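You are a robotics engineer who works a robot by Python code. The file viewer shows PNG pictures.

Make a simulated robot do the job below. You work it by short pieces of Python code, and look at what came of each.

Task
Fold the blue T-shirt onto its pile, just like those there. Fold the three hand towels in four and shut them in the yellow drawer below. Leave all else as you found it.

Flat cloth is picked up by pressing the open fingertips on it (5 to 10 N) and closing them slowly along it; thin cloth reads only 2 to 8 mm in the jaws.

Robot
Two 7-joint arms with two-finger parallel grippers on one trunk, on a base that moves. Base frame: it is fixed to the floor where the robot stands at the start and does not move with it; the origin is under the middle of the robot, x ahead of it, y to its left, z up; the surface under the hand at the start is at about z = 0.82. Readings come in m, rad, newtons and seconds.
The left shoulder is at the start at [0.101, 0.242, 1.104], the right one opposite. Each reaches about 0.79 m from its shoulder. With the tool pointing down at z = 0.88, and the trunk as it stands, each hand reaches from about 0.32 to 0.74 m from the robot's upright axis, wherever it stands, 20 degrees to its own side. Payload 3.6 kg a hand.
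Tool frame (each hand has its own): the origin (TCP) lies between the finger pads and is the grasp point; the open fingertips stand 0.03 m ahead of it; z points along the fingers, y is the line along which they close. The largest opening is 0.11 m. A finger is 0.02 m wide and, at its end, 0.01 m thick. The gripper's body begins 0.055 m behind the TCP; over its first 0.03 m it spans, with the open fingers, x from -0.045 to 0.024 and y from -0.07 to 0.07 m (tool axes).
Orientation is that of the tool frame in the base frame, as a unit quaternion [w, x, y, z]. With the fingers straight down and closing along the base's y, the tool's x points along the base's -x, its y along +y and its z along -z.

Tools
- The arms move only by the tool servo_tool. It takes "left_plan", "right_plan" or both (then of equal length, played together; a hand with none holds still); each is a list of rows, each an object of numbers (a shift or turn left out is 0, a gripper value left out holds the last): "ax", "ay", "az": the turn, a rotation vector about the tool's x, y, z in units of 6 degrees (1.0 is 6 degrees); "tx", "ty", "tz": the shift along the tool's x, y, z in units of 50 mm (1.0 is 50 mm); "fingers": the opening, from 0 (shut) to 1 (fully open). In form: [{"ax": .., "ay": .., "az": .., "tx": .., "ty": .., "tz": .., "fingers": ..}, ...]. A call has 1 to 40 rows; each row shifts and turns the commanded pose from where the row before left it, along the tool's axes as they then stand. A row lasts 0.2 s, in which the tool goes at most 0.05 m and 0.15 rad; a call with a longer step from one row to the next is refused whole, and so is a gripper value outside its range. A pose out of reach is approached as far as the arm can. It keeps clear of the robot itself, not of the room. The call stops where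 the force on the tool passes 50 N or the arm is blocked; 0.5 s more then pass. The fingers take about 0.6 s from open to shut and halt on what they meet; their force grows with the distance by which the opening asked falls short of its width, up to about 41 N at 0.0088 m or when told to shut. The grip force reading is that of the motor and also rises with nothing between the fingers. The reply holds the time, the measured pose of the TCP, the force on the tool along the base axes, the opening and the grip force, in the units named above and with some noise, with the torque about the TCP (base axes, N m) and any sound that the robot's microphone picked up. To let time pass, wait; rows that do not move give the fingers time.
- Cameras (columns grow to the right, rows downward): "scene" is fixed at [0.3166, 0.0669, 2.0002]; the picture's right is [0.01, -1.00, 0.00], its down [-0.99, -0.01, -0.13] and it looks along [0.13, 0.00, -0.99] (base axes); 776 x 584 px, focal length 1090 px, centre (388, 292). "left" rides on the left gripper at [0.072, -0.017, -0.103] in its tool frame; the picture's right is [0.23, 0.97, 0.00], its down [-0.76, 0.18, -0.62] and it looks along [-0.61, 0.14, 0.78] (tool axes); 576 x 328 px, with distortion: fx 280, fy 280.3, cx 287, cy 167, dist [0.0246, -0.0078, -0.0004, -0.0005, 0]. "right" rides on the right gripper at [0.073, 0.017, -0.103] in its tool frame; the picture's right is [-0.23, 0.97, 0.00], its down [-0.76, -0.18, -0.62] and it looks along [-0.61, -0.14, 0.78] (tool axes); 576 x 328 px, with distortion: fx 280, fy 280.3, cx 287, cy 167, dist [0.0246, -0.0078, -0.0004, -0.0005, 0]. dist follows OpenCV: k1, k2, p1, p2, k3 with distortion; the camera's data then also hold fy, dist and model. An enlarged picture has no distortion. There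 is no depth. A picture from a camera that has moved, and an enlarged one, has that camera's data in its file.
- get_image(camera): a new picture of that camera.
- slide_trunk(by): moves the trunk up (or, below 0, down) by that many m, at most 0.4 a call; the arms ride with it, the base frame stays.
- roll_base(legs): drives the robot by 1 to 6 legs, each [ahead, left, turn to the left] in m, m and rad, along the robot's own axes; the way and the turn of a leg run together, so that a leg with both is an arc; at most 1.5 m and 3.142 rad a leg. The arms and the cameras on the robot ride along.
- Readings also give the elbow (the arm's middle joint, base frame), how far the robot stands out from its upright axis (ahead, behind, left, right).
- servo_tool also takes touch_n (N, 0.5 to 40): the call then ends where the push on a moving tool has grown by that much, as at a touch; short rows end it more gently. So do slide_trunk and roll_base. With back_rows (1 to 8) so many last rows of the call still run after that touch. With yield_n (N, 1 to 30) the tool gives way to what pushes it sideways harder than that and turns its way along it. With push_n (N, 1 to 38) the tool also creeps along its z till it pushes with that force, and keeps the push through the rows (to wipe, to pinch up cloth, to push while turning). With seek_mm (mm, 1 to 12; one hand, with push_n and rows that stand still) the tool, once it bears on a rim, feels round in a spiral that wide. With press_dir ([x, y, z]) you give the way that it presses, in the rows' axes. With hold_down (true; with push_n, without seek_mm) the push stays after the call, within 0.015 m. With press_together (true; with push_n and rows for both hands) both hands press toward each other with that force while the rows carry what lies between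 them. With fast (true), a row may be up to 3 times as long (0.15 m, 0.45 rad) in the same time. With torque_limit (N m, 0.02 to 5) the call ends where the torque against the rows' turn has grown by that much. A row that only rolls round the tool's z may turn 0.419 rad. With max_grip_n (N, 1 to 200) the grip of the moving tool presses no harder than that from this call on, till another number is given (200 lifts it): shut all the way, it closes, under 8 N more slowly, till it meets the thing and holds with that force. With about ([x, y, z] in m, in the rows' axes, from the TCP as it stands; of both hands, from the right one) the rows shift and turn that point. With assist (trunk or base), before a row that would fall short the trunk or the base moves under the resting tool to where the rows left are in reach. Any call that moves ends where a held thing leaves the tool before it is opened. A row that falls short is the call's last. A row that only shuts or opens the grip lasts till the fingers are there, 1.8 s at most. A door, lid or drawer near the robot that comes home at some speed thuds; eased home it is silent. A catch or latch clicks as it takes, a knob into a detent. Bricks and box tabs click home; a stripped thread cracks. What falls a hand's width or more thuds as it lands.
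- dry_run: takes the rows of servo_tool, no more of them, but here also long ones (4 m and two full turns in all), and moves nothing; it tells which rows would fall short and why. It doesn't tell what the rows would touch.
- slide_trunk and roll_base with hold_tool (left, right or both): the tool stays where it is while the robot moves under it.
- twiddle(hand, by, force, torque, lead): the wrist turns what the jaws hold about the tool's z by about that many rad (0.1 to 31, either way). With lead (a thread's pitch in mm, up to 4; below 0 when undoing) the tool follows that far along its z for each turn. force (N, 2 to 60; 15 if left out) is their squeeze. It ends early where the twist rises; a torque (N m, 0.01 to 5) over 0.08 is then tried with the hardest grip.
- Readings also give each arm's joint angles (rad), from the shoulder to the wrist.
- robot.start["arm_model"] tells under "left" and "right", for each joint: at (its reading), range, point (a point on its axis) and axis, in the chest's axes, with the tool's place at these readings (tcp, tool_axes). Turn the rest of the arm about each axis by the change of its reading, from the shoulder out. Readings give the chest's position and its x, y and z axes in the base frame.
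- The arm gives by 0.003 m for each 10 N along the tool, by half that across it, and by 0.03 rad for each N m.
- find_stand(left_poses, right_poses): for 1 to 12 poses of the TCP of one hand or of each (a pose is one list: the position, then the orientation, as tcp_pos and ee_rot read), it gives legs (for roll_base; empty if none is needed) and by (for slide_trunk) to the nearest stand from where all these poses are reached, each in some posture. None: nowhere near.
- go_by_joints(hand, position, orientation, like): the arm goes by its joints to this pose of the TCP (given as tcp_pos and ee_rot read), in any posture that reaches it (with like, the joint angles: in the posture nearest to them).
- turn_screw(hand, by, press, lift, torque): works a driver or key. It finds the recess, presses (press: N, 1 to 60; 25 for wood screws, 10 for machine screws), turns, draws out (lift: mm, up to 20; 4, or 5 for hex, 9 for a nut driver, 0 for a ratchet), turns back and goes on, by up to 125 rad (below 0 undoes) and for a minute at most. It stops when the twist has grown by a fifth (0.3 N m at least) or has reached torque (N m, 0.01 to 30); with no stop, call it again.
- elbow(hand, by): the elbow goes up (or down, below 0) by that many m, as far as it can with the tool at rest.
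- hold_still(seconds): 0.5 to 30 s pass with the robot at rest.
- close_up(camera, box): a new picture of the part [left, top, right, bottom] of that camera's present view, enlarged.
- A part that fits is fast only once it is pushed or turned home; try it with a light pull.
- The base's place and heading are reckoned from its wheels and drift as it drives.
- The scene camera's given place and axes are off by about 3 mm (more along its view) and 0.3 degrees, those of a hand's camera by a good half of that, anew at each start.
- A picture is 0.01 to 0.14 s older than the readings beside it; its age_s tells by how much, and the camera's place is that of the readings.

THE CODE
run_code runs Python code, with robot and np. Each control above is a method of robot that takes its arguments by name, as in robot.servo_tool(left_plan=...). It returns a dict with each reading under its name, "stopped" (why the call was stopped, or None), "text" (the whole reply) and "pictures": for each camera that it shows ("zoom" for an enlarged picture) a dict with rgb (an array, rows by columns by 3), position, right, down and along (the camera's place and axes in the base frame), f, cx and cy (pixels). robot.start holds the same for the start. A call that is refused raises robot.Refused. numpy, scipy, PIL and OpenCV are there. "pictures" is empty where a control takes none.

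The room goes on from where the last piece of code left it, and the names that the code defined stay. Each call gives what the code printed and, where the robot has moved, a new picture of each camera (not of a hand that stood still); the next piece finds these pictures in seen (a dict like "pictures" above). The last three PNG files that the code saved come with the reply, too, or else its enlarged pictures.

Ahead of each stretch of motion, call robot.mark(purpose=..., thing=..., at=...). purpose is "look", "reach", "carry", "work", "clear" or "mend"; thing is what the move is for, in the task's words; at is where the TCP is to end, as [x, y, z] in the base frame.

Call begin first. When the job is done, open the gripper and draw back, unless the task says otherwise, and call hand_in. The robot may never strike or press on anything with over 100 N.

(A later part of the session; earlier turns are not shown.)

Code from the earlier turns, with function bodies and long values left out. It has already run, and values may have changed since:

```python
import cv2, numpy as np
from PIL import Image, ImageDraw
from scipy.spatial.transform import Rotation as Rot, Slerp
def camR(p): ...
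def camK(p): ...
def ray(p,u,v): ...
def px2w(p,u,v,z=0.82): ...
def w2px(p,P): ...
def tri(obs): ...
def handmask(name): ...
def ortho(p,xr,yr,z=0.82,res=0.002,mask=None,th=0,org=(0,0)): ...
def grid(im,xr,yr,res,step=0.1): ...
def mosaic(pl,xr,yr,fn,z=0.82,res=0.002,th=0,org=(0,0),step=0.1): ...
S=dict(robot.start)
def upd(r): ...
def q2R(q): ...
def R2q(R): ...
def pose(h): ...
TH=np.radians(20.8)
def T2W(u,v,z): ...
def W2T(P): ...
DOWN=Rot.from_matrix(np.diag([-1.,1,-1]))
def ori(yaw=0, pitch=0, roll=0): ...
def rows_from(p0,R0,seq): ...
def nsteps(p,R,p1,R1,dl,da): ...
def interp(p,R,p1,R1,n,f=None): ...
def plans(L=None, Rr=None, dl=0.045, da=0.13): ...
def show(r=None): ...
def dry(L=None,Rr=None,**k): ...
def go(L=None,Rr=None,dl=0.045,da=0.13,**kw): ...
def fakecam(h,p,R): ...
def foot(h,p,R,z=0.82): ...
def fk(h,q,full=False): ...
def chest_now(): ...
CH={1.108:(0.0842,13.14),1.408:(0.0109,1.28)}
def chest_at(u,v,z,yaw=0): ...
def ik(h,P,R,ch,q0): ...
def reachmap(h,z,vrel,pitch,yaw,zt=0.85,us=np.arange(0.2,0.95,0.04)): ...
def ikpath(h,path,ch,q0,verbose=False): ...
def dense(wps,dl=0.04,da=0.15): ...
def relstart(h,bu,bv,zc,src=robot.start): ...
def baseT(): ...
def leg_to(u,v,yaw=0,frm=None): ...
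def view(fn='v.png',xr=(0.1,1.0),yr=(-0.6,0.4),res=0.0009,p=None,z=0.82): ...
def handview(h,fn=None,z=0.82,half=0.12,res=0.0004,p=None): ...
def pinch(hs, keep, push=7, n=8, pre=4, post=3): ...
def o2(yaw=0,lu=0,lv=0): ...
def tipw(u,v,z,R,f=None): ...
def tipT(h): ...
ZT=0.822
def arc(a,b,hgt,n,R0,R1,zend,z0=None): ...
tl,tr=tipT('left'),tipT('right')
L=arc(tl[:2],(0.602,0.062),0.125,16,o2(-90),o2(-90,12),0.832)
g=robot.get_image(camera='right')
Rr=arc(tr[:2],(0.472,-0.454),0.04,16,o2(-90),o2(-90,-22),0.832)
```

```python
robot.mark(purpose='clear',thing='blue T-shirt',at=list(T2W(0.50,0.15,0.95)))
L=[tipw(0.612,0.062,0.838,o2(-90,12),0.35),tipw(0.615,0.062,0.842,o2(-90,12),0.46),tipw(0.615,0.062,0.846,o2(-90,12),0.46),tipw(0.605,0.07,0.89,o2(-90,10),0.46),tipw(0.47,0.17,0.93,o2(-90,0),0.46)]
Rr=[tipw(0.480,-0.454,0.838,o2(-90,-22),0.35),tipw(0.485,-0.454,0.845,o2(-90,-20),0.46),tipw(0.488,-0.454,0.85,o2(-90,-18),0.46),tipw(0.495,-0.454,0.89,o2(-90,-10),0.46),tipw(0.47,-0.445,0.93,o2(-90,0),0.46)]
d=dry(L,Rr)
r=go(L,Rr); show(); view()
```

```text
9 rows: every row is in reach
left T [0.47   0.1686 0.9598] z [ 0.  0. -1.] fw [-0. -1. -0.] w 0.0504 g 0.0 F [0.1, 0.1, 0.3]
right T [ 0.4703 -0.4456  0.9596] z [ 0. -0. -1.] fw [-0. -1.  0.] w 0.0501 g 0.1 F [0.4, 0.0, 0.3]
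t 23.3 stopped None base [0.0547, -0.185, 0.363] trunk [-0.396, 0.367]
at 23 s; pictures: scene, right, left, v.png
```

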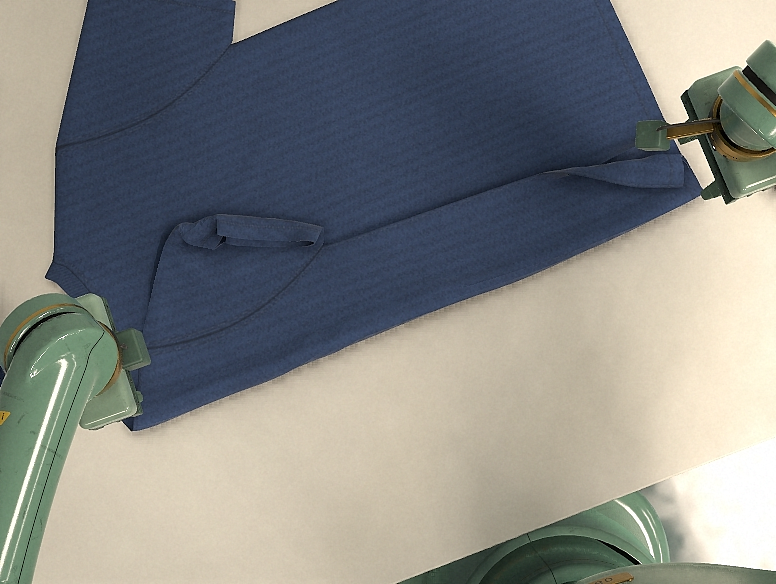

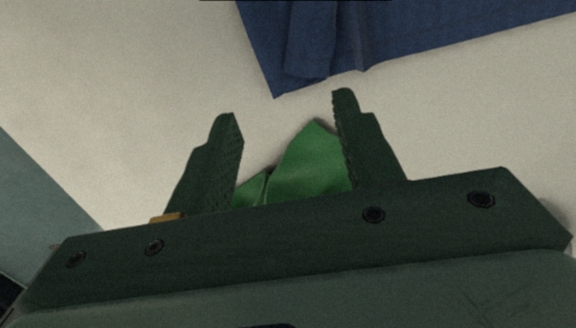

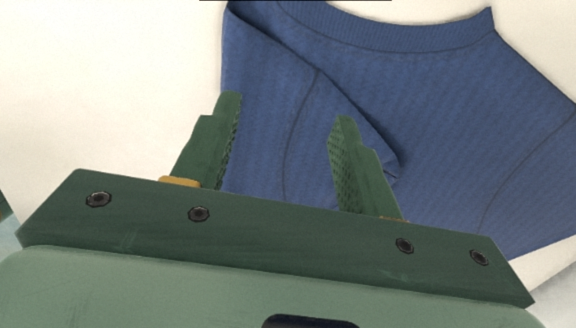

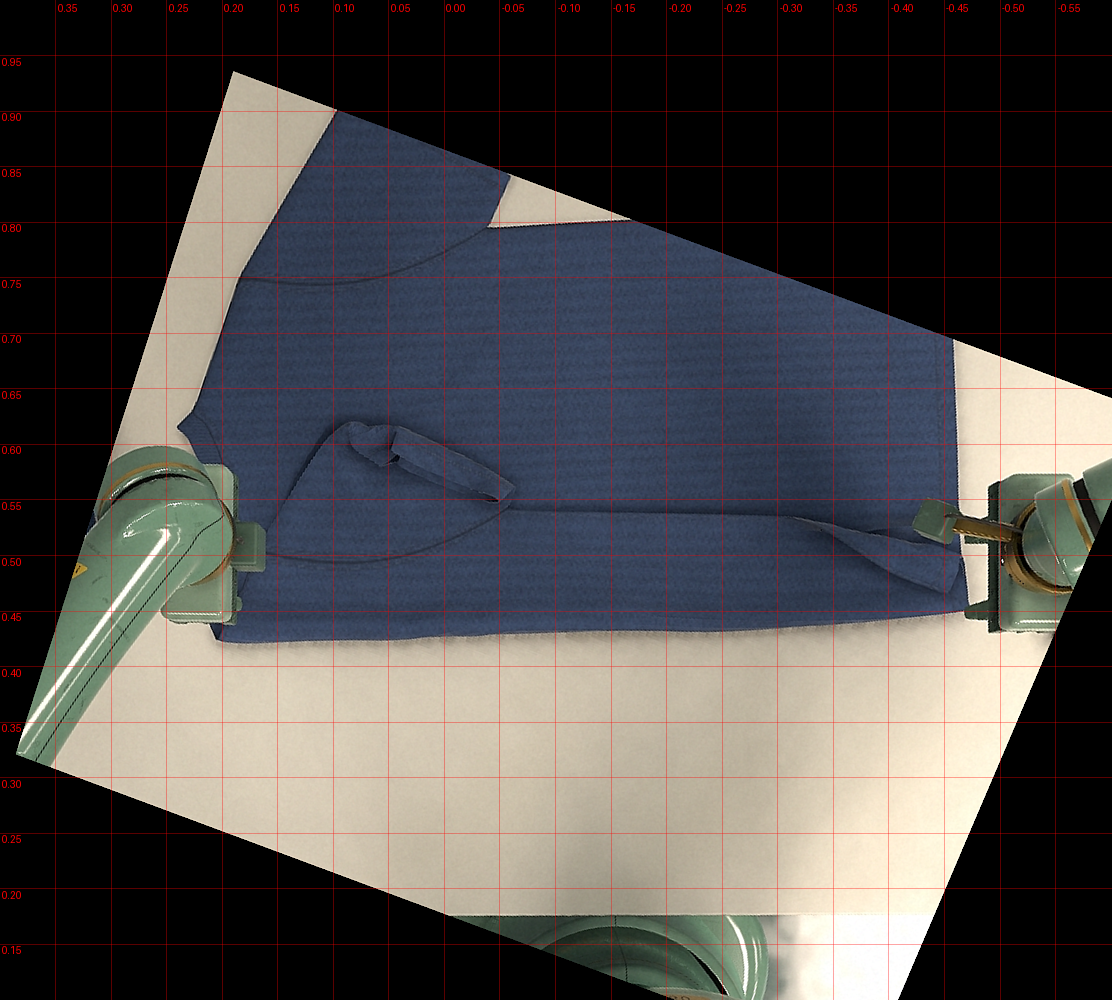

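```python
def zoom(cam,box,fn,sc=1):
    Z=robot.close_up(camera=cam,box=list(box))['pictures']['zoom']
    a=Z['rgb'].astype(float); a=(255*(a/255)**0.7).astype(np.uint8)
    im=Image.fromarray(a); im.resize((int(im.width*sc),int(im.height*sc)),Image.LANCZOS).save(fn); return Z
zoom('scene',[150,170,350,320],'z1.png',1.3); zoom('scene',[530,100,730,250],'z2.png',1.3); zoom('right',[220,0,420,114],'z3.png',1.5)
```

```text
at 23 s; pictures: z1.png, z2.png, z3.png
```

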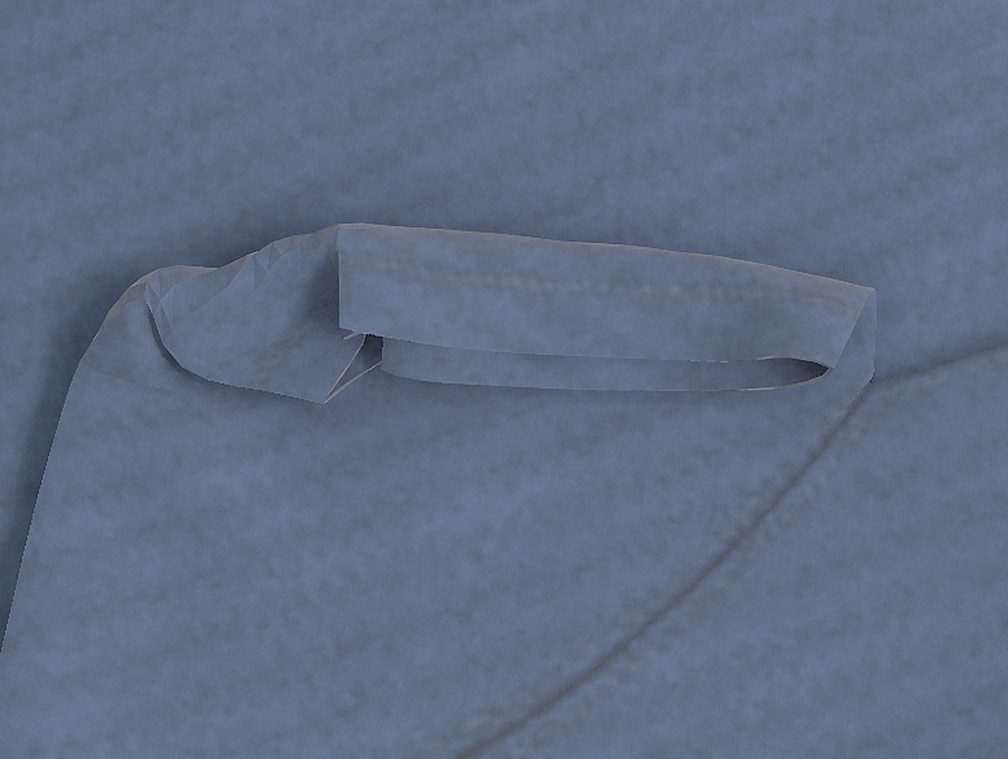

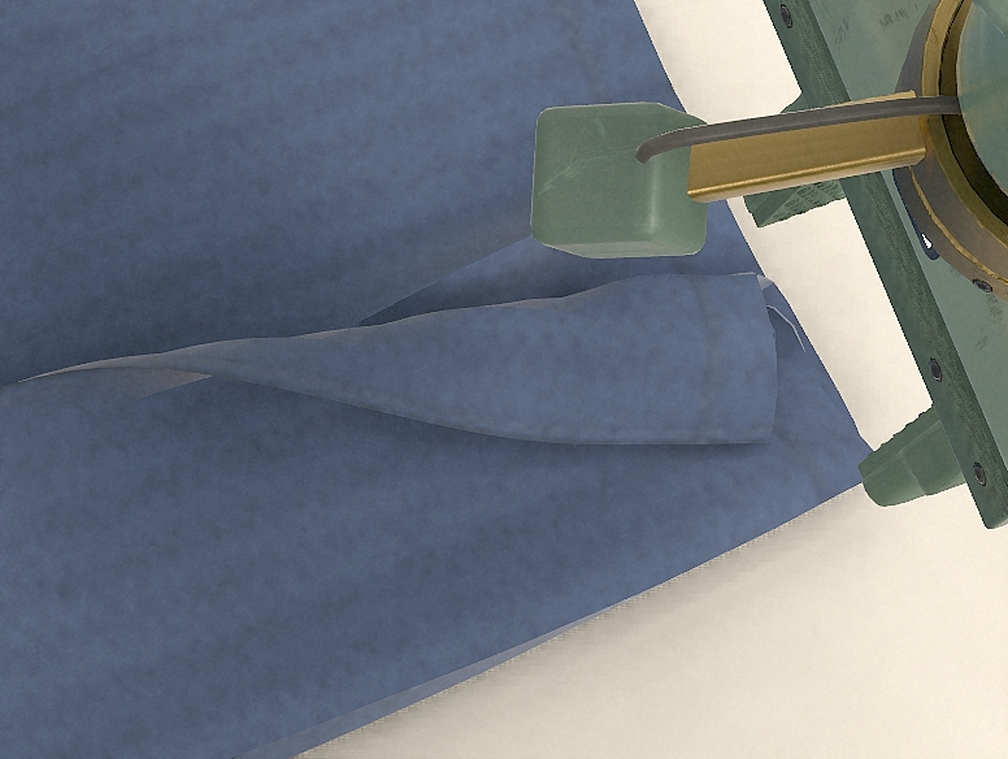

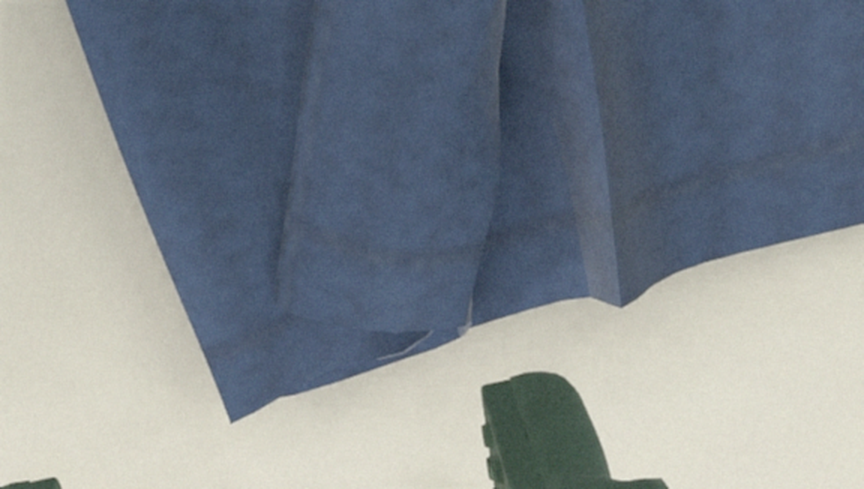

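```python
L=[tipw(0.452,0.17,0.836,o2(-90),0.32)]; Rr=[tipw(0.472,-0.42,0.840,o2(-90),0.32)]
d=dry(L+[tipw(0.23,0.17,0.828,o2(-90))],Rr+[tipw(0.222,-0.42,0.828,o2(-90))])
robot.mark(purpose='reach',thing='blue T-shirt, folded near edge',at=list(L[0][0]))
r=go(L,Rr); show()
```

```text
9 rows: every row is in reach
left T [0.4519 0.1703 0.866 ] z [-0.  0. -1.] fw [-0. -1. -0.] w 0.0354 g 0.1 F [-0.1, 0.2, 0.1]
right T [ 0.4712 -0.4198  0.8691] z [-0. -0. -1.] fw [-0. -1.  0.] w 0.0352 g 0.0 F [0.7, 0.3, 0.7]
t 24.4 stopped None base [0.0548, -0.185, 0.363] trunk [-0.396, 0.367]
at 24 s; pictures: scene, right, left
```

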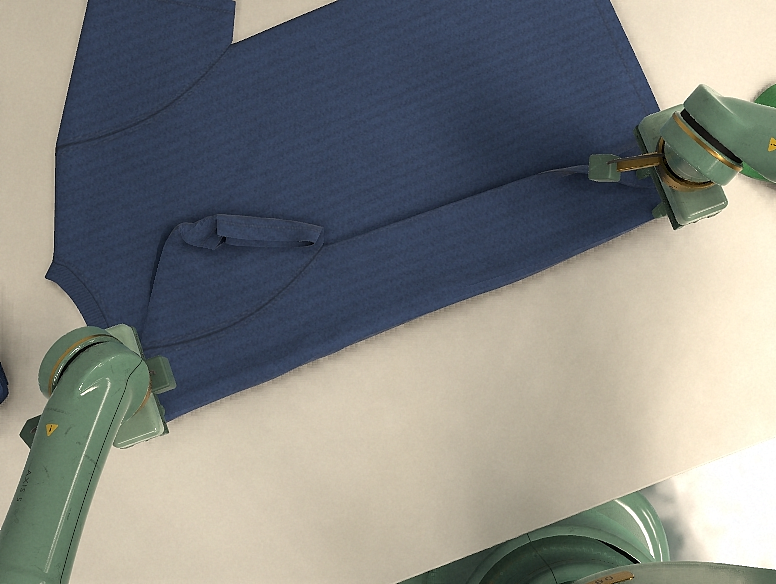

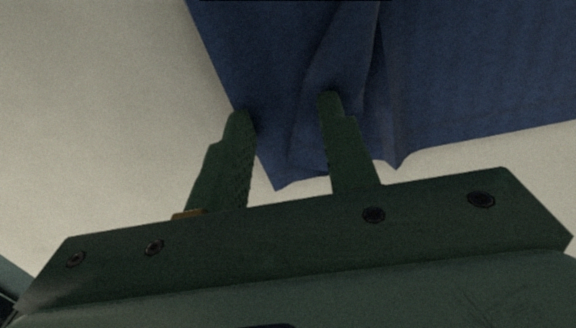

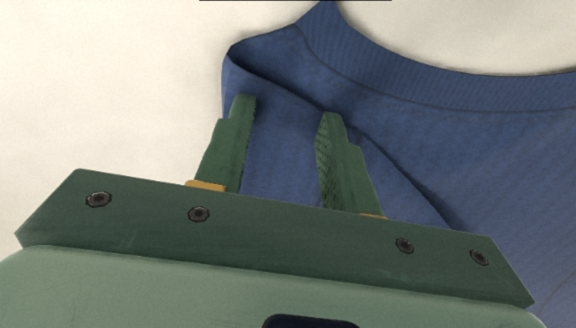

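```python
def slide(d,push=4,pre=4,step=0.02):
    n=int(np.ceil(max(np.linalg.norm(v) for v in d.values())/step))+1
    wts=np.ones(n); wts[0]=wts[-1]=0.5; wts/=wts.sum(); pl={}
    for h,v in d.items():
        t=pose(h)[1].inv().apply(T2W(v[0],v[1],0))/0.05
        pl[h+'_plan']=[dict(tz=0.0) for _ in range(pre)]+[dict(tx=float(t[0]*w),ty=float(t[1]*w)) for w in wts]
    return upd(robot.servo_tool(**pl,push_n=push))
robot.mark(purpose='work',thing='blue T-shirt, slide it nearer',at=list(T2W(0.23,0.17,0.857)))
r=slide({'left':(-0.224,0),'right':(-0.252,0)},pre=5); show(); print(tipT('left'),tipT('right')); view()
```

```text
left T [0.2289 0.1709 0.8569] z [ 0.  0. -1.] fw [-0. -1. -0.] w 0.0354 g 0.1 F [1.0, 0.7, 3.8]
right T [ 0.2188 -0.4202  0.855 ] z [ 0. -0. -1.] fw [ 0. -1.  0.] w 0.0352 g 0.7 F [1.2, 0.8, 3.6]
t 28.7 stopped None base [0.0548, -0.185, 0.363] trunk [-0.396, 0.367]
[0.2289 0.171  0.8269] [ 0.2189 -0.4202  0.825 ]
at 29 s; pictures: scene, right, left, v.png
```

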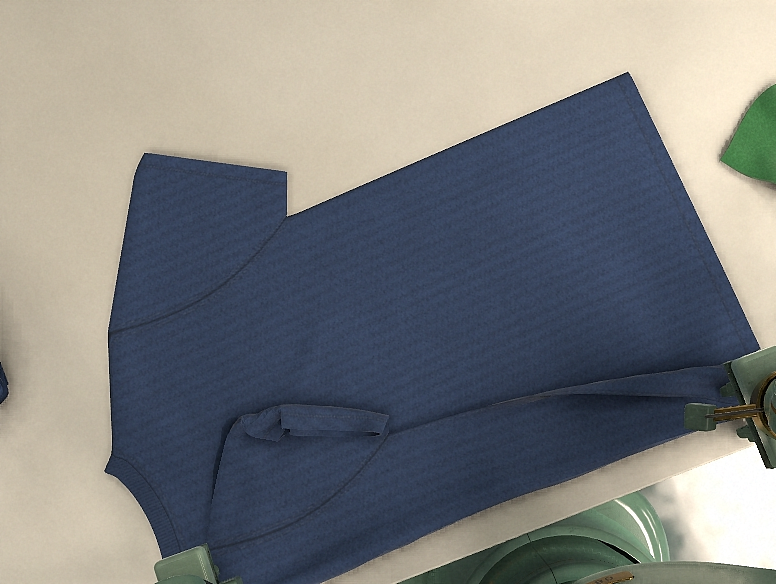

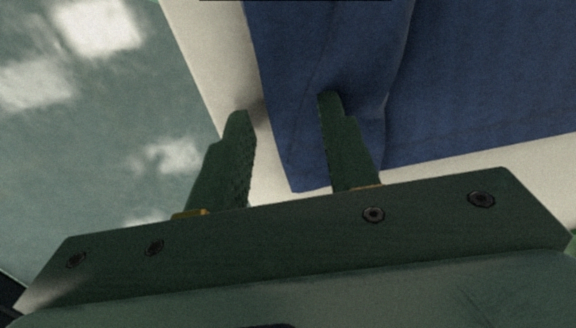

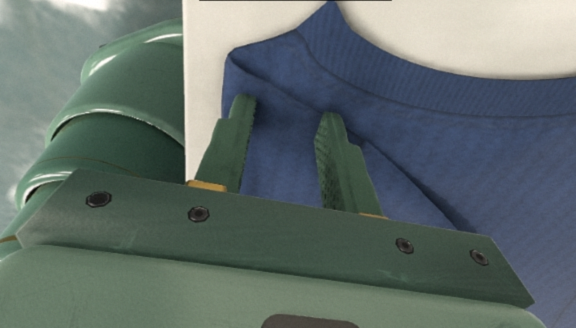

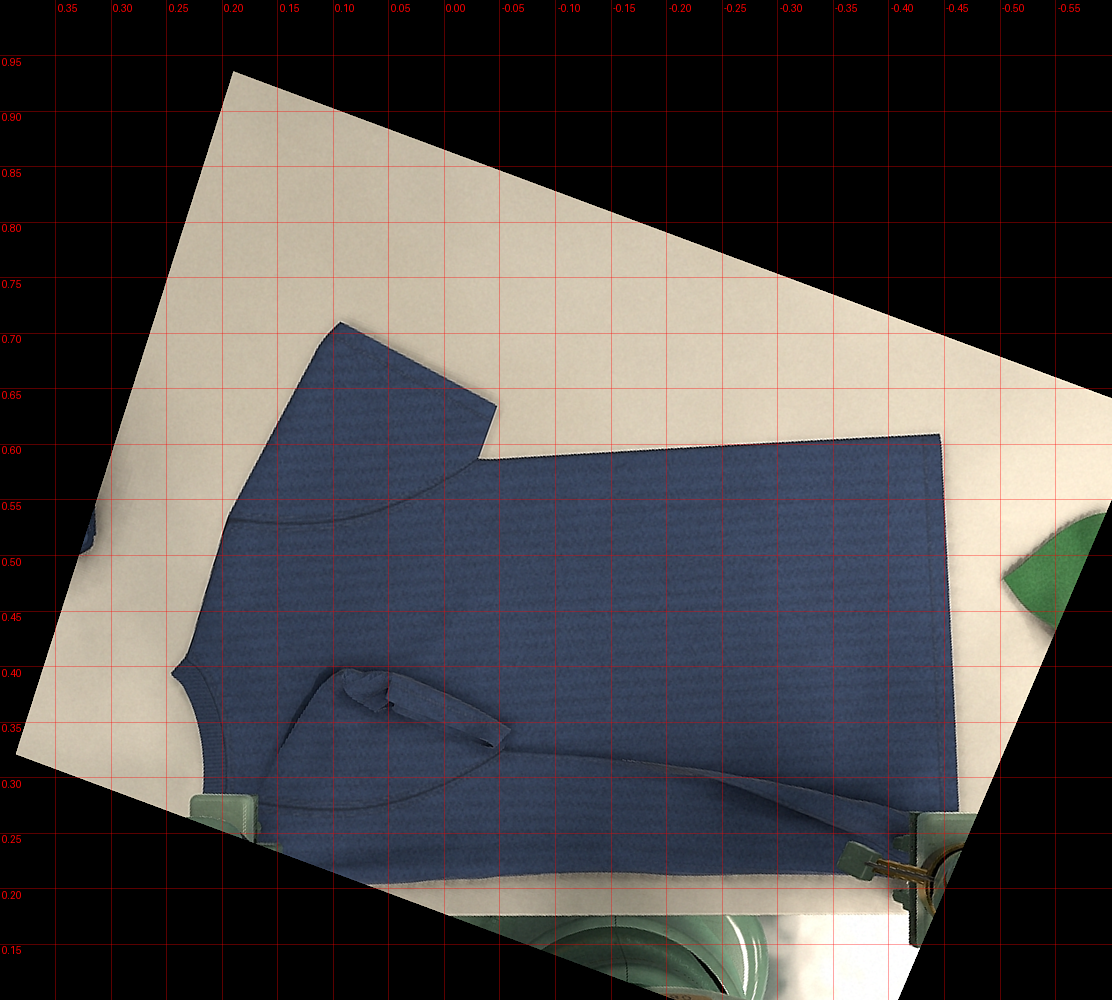

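```python
for zc,(x,pt) in {1.09:(0.094,14.3)}.items():
    CH[zc]=(x,pt)
    ch=chest_at(-0.0144,-0.193,zc)
    for h,w in(('left',[(0.5,0.08,0.95),(0.681,0.068,0.88),(0.685,0.066,0.852),(0.70,0.066,0.852)]),('right',[(0.5,-0.43,0.95),(0.60,-0.43,0.852)])):
        e,qs=ikpath(h,[(T2W(*x),o2(-115 if h=='left' else -90)) for x in w],ch,S[h+'_joint angles']); print(h,e.round(4),qs[-1].round(2))
robot.mark(purpose='reach',thing='blue T-shirt, far sleeve and hem corner',at=list(T2W(0.681,0.068,0.88)))
tl,tr=tipT('left'),tipT('right')
L=[tipw(tl[0],tl[1],0.865,o2(-90)),(T2W(0.32,0.14,1.02),o2(-100)),(T2W(0.52,0.09,1.12),o2(-115))]
Rr=[tipw(tr[0],tr[1],0.865,o2(-90)),(T2W(0.32,-0.42,1.02),o2(-90)),(T2W(0.50,-0.425,1.12),o2(-88))]
d=dry(L,Rr)
if 'every row' in d['text']:
    r=go(L,Rr); r=upd(robot.slide_trunk(by=-0.19)); show(); print(W2T(S['chest position']),S['chest axes'],S['stands out']); view()
```

```text
left [0.0001 0.0001 0.     0.0006] [ 1.73  0.14 -1.45  0.23  2.02 -1.83 -1.34]
right [0. 0.] [ 1.79  0.64 -1.66  1.36 -2.12  1.76 -1.39]
11 rows: every row is in reach
left T [0.5209 0.0908 0.9284] z [-0. -0. -1.] fw [-0.42 -0.91  0.01] w 0.0354 g 0.0 F [0.2, 0.0, -0.1]
right T [ 0.5017 -0.4247  0.9284] z [-0.01  0.   -1.  ] fw [ 0.03 -1.   -0.  ] w 0.0352 g 0.0 F [0.7, 0.1, 0.9]
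t 34.6 stopped None base [0.0547, -0.185, 0.363] trunk [-0.206, 0.557]
[ 0.0701 -0.19    1.0931] [[0.9064, 0.3448, -0.2441], [-0.3556, 0.9346, 0.0], [0.2281, 0.0868, 0.9698]] [0.6, 0.3, 0.54, 0.53]
at 35 s; pictures: scene, right, left, v.png
```

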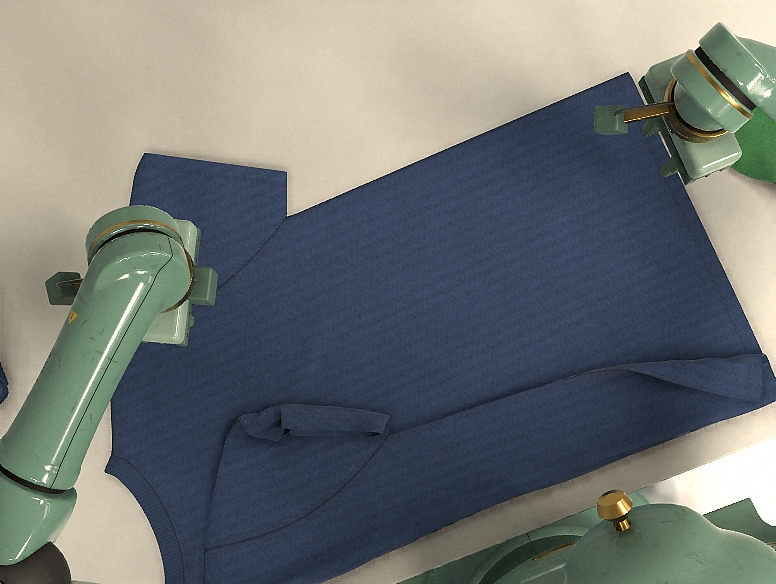

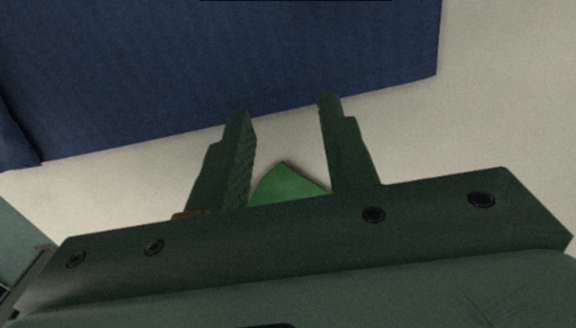

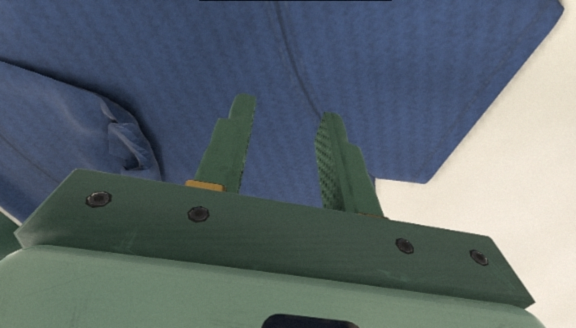

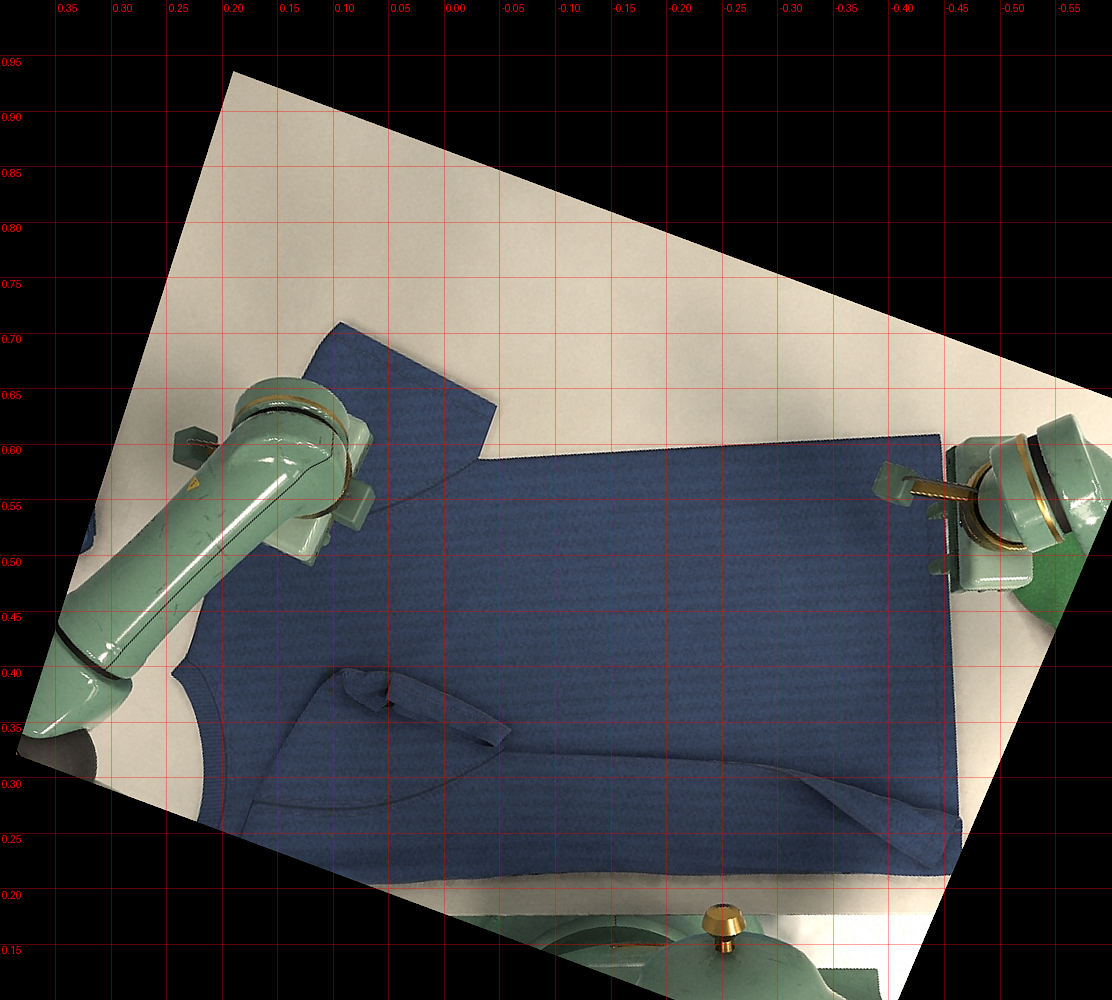

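```python
CH.pop(1.09); CH[1.093]=(0.085,14.13)
def edge_ori(yaw,n,tilt):
    # lean so that the finger on the side n (table frame) is lower
    n=np.array([n[0],n[1],0.]); n/=np.linalg.norm(n); ax=T2W(*np.cross([0,0,1.],n))
    return Rot.from_rotvec(ax*np.radians(tilt))*o2(yaw)
nL=np.array([0.881,-0.472]); nR=np.array([0.9986,0.052])
RL=edge_ori(-118,nL,4); RR=edge_ori(-87,nR,4)
print(Rot.from_euler('z',-TH).apply(RL.apply([0,0,1])))
for e in[(0.695,0.067),(0.688,0.054),(0.68,0.039)]:
    c=np.array(e)-0.0095*nL
    dry([tipw(c[0],c[1],0.84,RL),tipw(c[0],c[1],0.821,RL)],None)
cR=np.array([0.607,-0.428])-0.0095*nR
dry(None,[tipw(cR[0],cR[1],0.84,RR),tipw(cR[0],cR[1],0.821,RR)])
```

```text
[-0.0615  0.0329 -0.9976]
5 rows: left hand would fall short: row 4 (row 4: the arm is stretched; short by 0.009 m and 0.0 rad; the last pose is in reach with the trunk moved by -0.15 m; with assist the robot looks for a place from which the rows are in reach)
5 rows: left hand would fall short: row 5 (row 5: the arm is stretched; short by 0.011 m and 0.0 rad; the last pose is in reach with the trunk moved by -0.15 m; with assist the robot looks for a place from which the rows are in reach)
5 rows: every row is in reach
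4 rows: every row is in reach
at 35 s; pictures: scene
```

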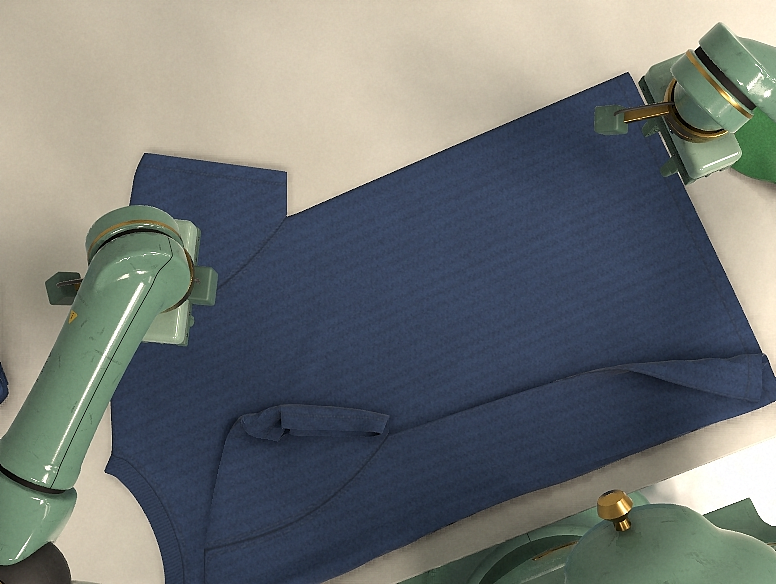

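```python
def lean(R,d,deg):
    d=np.array([d[0],d[1],0.]); d/=np.linalg.norm(d); ax=T2W(*np.cross([0,0,-1.],d))
    return Rot.from_rotvec(ax*np.radians(deg))*R
RL2=lean(RL,(0.472,0.881),12); print(Rot.from_euler('z',-TH).apply(RL2.apply([0,0,1])))
cL=np.array([0.693,0.063])-0.0095*nL
d=dry([tipw(cL[0],cL[1],0.84,RL2),tipw(cL[0],cL[1],0.819,RL2)],None)
if 'every row' in d['text']:
    r=go([tipw(cL[0],cL[1],0.84,RL2)],[tipw(cR[0],cR[1],0.84,RR)]); show()
def hv2(half=0.08,res=0.0003,z=0.822,hs=('left','right'),fn='both.png'):
    ims=[]
    for h in hs:
        p=robot.get_image(camera=h)['pictures'][h]
        P,R=pose(h); c=tipT(h); xr=(c[0]-half,c[0]+half); yr=(c[1]-half,c[1]+half)
        im,m=ortho(p,xr,yr,z,res,None,TH); im[~m]=0
        im=(255*(im/255.)**0.7).astype(np.uint8)
        I=grid(im,xr,yr,res,0.02); d=ImageDraw.Draw(I); w=S[h+'_width']/2
        for s in(-1,1):
            pts=[W2T(P+R.apply([x,s*y,0.03])) for x,y in((-.01,w),(.01,w),(.01,w+.01),(-.01,w+.01),(-.01,w))]
            d.line([((yr[1]-q[1])/res,(xr[1]-q[0])/res) for q in pts],fill=(255,255,0))
        ims.append(np.array(I)[:int(2*half/res)-1,:int(2*half/res)-1])
    Image.fromarray(np.hstack(ims)).save(fn)
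hv2()
```

```text
[ 0.0365  0.2158 -0.9758]
5 rows: every row is in reach
left T [0.6835 0.061  0.8677] z [ 0.03  0.22 -0.98] fw [-0.46 -0.86 -0.21] w 0.0354 g 0.0 F [0.2, 0.3, -0.1]
right T [ 0.5997 -0.4283  0.8687] z [-0.07 -0.   -1.  ] fw [ 0.05 -1.   -0.  ] w 0.0352 g 0.1 F [-0.4, 0.0, 0.7]
t 36.0 stopped None base [0.0548, -0.1851, 0.363] trunk [-0.206, 0.557]
at 36 s; pictures: scene, right, left, both.png
```

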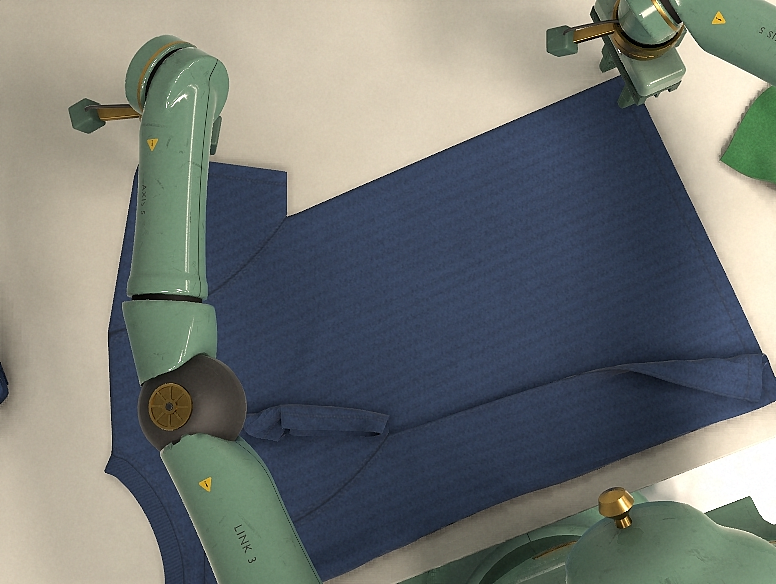

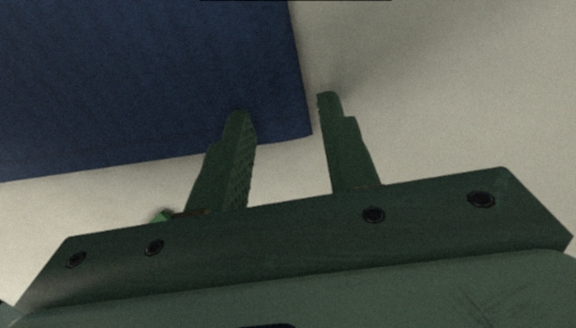

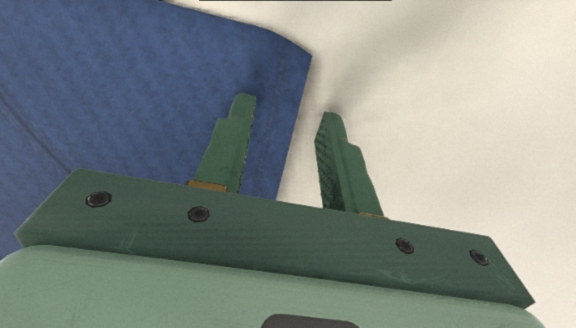

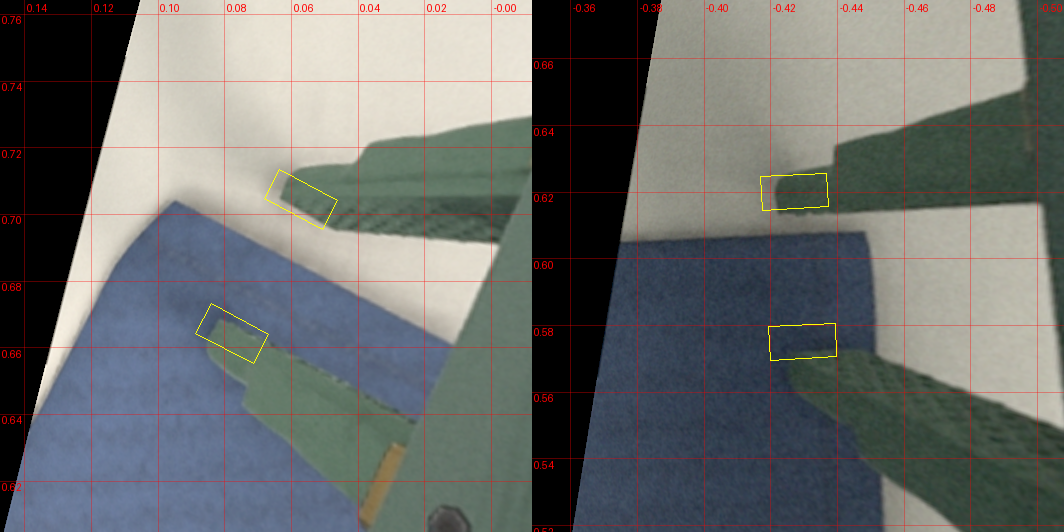

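```python
cL2=cL-0.006*nL
r=go([tipw(cL2[0],cL2[1],0.828,RL2)],[tipw(cR[0],cR[1]-0.002,0.826,RR)])
r=pinch(['left','right'],{'left':-nL,'right':-nR},pre=4,n=7,post=5); show(); print(tipT('left'),tipT('right'))
zoom('left',[200,20,400,180],'z1.png',1.3); zoom('right',[190,20,390,180],'z2.png',1.3)
```

```text
left T [0.6647 0.0715 0.8568] z [ 0.05  0.21 -0.98] fw [-0.46 -0.86 -0.21] w 0.0028 g 16.4 F [1.5, -0.3, 6.6]
right T [ 0.5841 -0.4316  0.8538] z [-0.06 -0.01 -1.  ] fw [ 0.05 -1.    0.  ] w 0.0039 g 40.9 F [1.8, 0.1, 7.5]
t 41.0 stopped None base [0.0548, -0.185, 0.363] trunk [-0.206, 0.557]
[0.6662 0.0779 0.8275] [ 0.5822 -0.4318  0.8239]
at 41 s; pictures: scene, right, left, z1.png, z2.png
```

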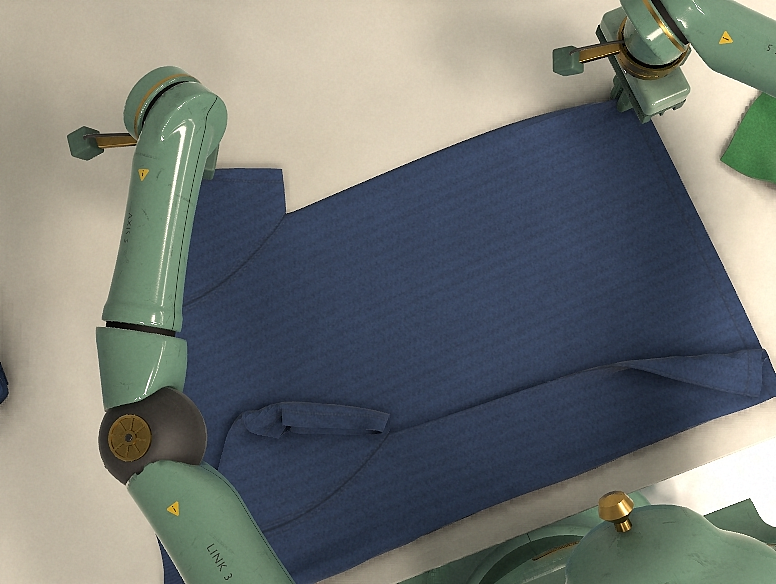

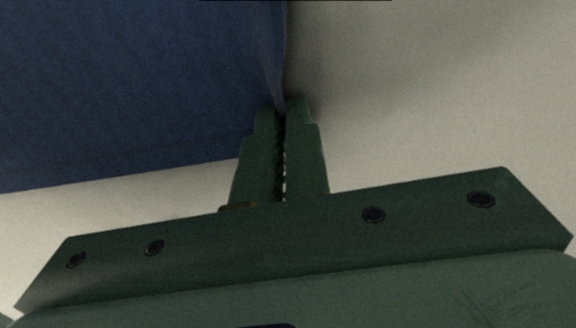

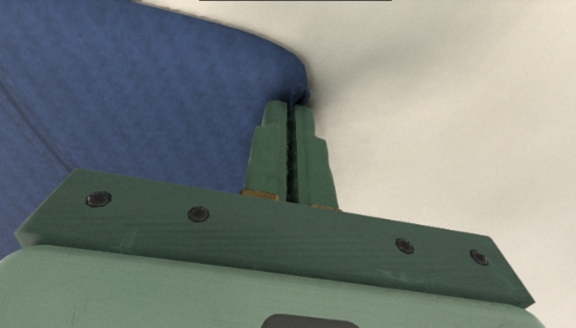

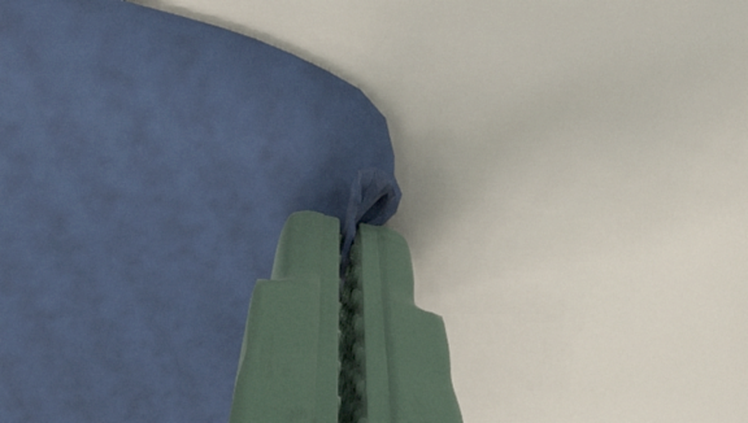

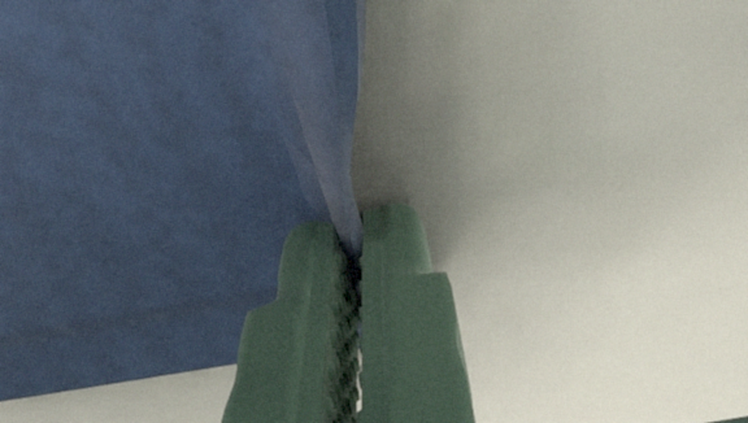

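```python
robot.mark(purpose='work',thing='blue T-shirt, fold the far side in',at=list(T2W(0.29,0.07,0.872)))
L=[tipw(0.660,0.078,0.86,lean(o2(-115),(0.47,0.88),9)),tipw(0.635,0.077,0.905,lean(o2(-110),(0.9,0.4),8)),tipw(0.60,0.076,0.935,o2(-104,8)),tipw(0.566,0.075,0.95,o2(-98,10))]
Rr=[tipw(0.581,-0.432,0.838,o2(-87,-2)),tipw(0.577,-0.432,0.85,o2(-88,2)),tipw(0.571,-0.433,0.86,o2(-88,6)),tipw(0.565,-0.433,0.866,o2(-89,10))]
d=dry(L,Rr)
if 'every row' in d['text']:
    r=go(L,Rr); show()
    if S['left_width']>0.0012 and S['right_width']>0.0012:
        r=upd(robot.roll_base(legs=[[-0.15,0,0]])); show(); print(tipT('left'),tipT('right'),baseT())
view()
```

```text
6 rows: every row is in reach
left T [0.5612 0.0758 0.9765] z [ 0.17  0.   -0.99] fw [-0.14 -0.99 -0.03] w 0.0025 g 15.7 F [0.3, 0.4, -0.1]
right T [ 0.5605 -0.4326  0.8924] z [ 0.16  0.   -0.99] fw [ 0.02 -1.    0.  ] w 0.0039 g 40.9 F [-0.2, 1.0, 0.1]
t 42.6 stopped None base [0.0547, -0.185, 0.363] trunk [-0.206, 0.557]
left T [0.4077 0.0742 0.9771] z [ 0.17  0.   -0.99] fw [-0.13 -0.99 -0.03] w 0.0025 g 15.7 F [0.2, 0.0, -0.1]
right T [ 0.4063 -0.4338  0.8933] z [ 0.17 -0.   -0.99] fw [ 0.01 -1.    0.01] w 0.0039 g 40.8 F [-0.2, 0.6, 0.4]
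t 44.3 stopped None base [-0.0939, -0.24, 0.358] trunk [-0.206, 0.557]
[0.4127 0.0744 0.9475] [ 0.4114 -0.4339  0.8637] [-0.173  -0.191  -0.2881]
at 45 s; pictures: scene, right, left, v.png
```

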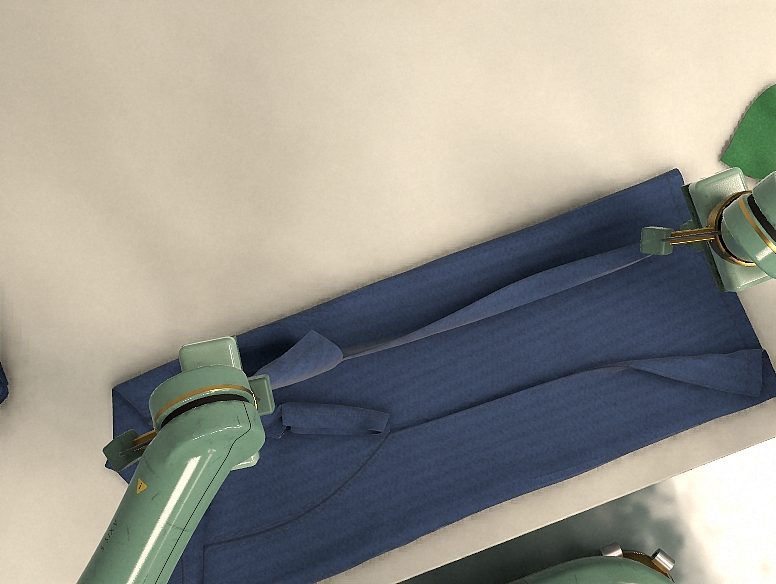

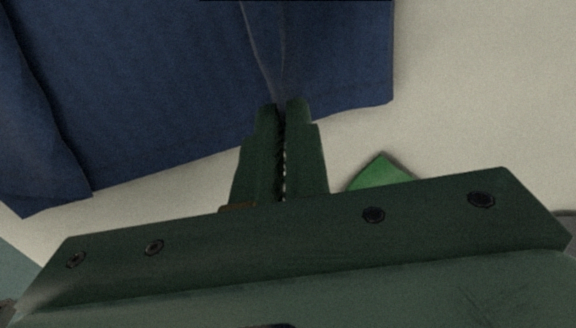

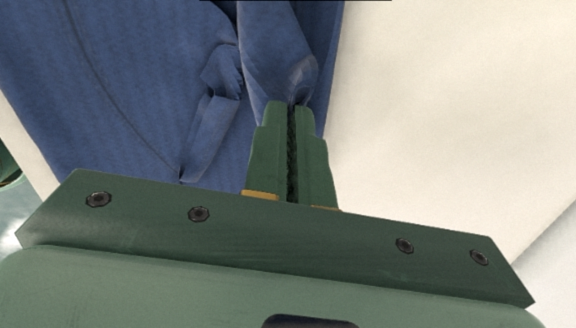

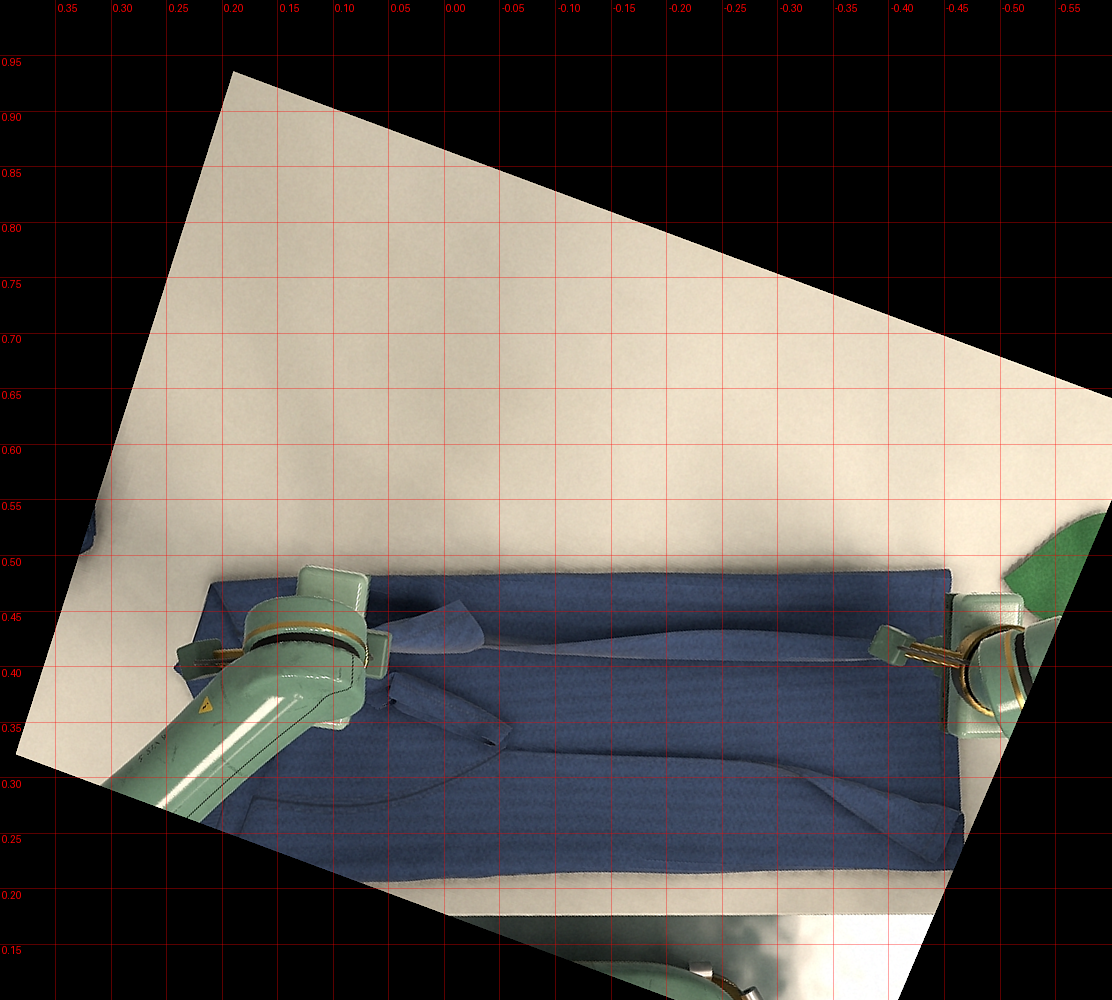

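```python
L=[tipw(0.375,0.074,0.938,o2(-88,17)),tipw(0.34,0.073,0.915,o2(-78,23)),tipw(0.312,0.072,0.882,o2(-70,29)),tipw(0.297,0.071,0.85,o2(-65,34))]
Rr=[tipw(0.407,-0.434,0.859,o2(-90,18)),tipw(0.403,-0.435,0.853,o2(-91,26)),tipw(0.399,-0.435,0.846,o2(-92,33)),tipw(0.396,-0.436,0.838,o2(-92,40))]
d=dry(L,Rr)
if 'every row' in d['text']:
    r=go(L,Rr); show(); view()
```

```text
7 rows: every row is in reach
left T [0.2813 0.0707 0.8746] z [ 0.56 -0.   -0.83] fw [ 0.35 -0.91  0.23] w 0.0028 g 16.2 F [0.7, 0.4, 0.0]
right T [ 0.3771 -0.4358  0.8608] z [ 0.64  0.   -0.77] fw [-0.03 -1.   -0.02] w 0.0039 g 40.6 F [0.3, 0.6, 0.6]
t 47.3 stopped None base [-0.0935, -0.2398, 0.358] trunk [-0.206, 0.557]
at 47 s; pictures: scene, right, left, v.png
```

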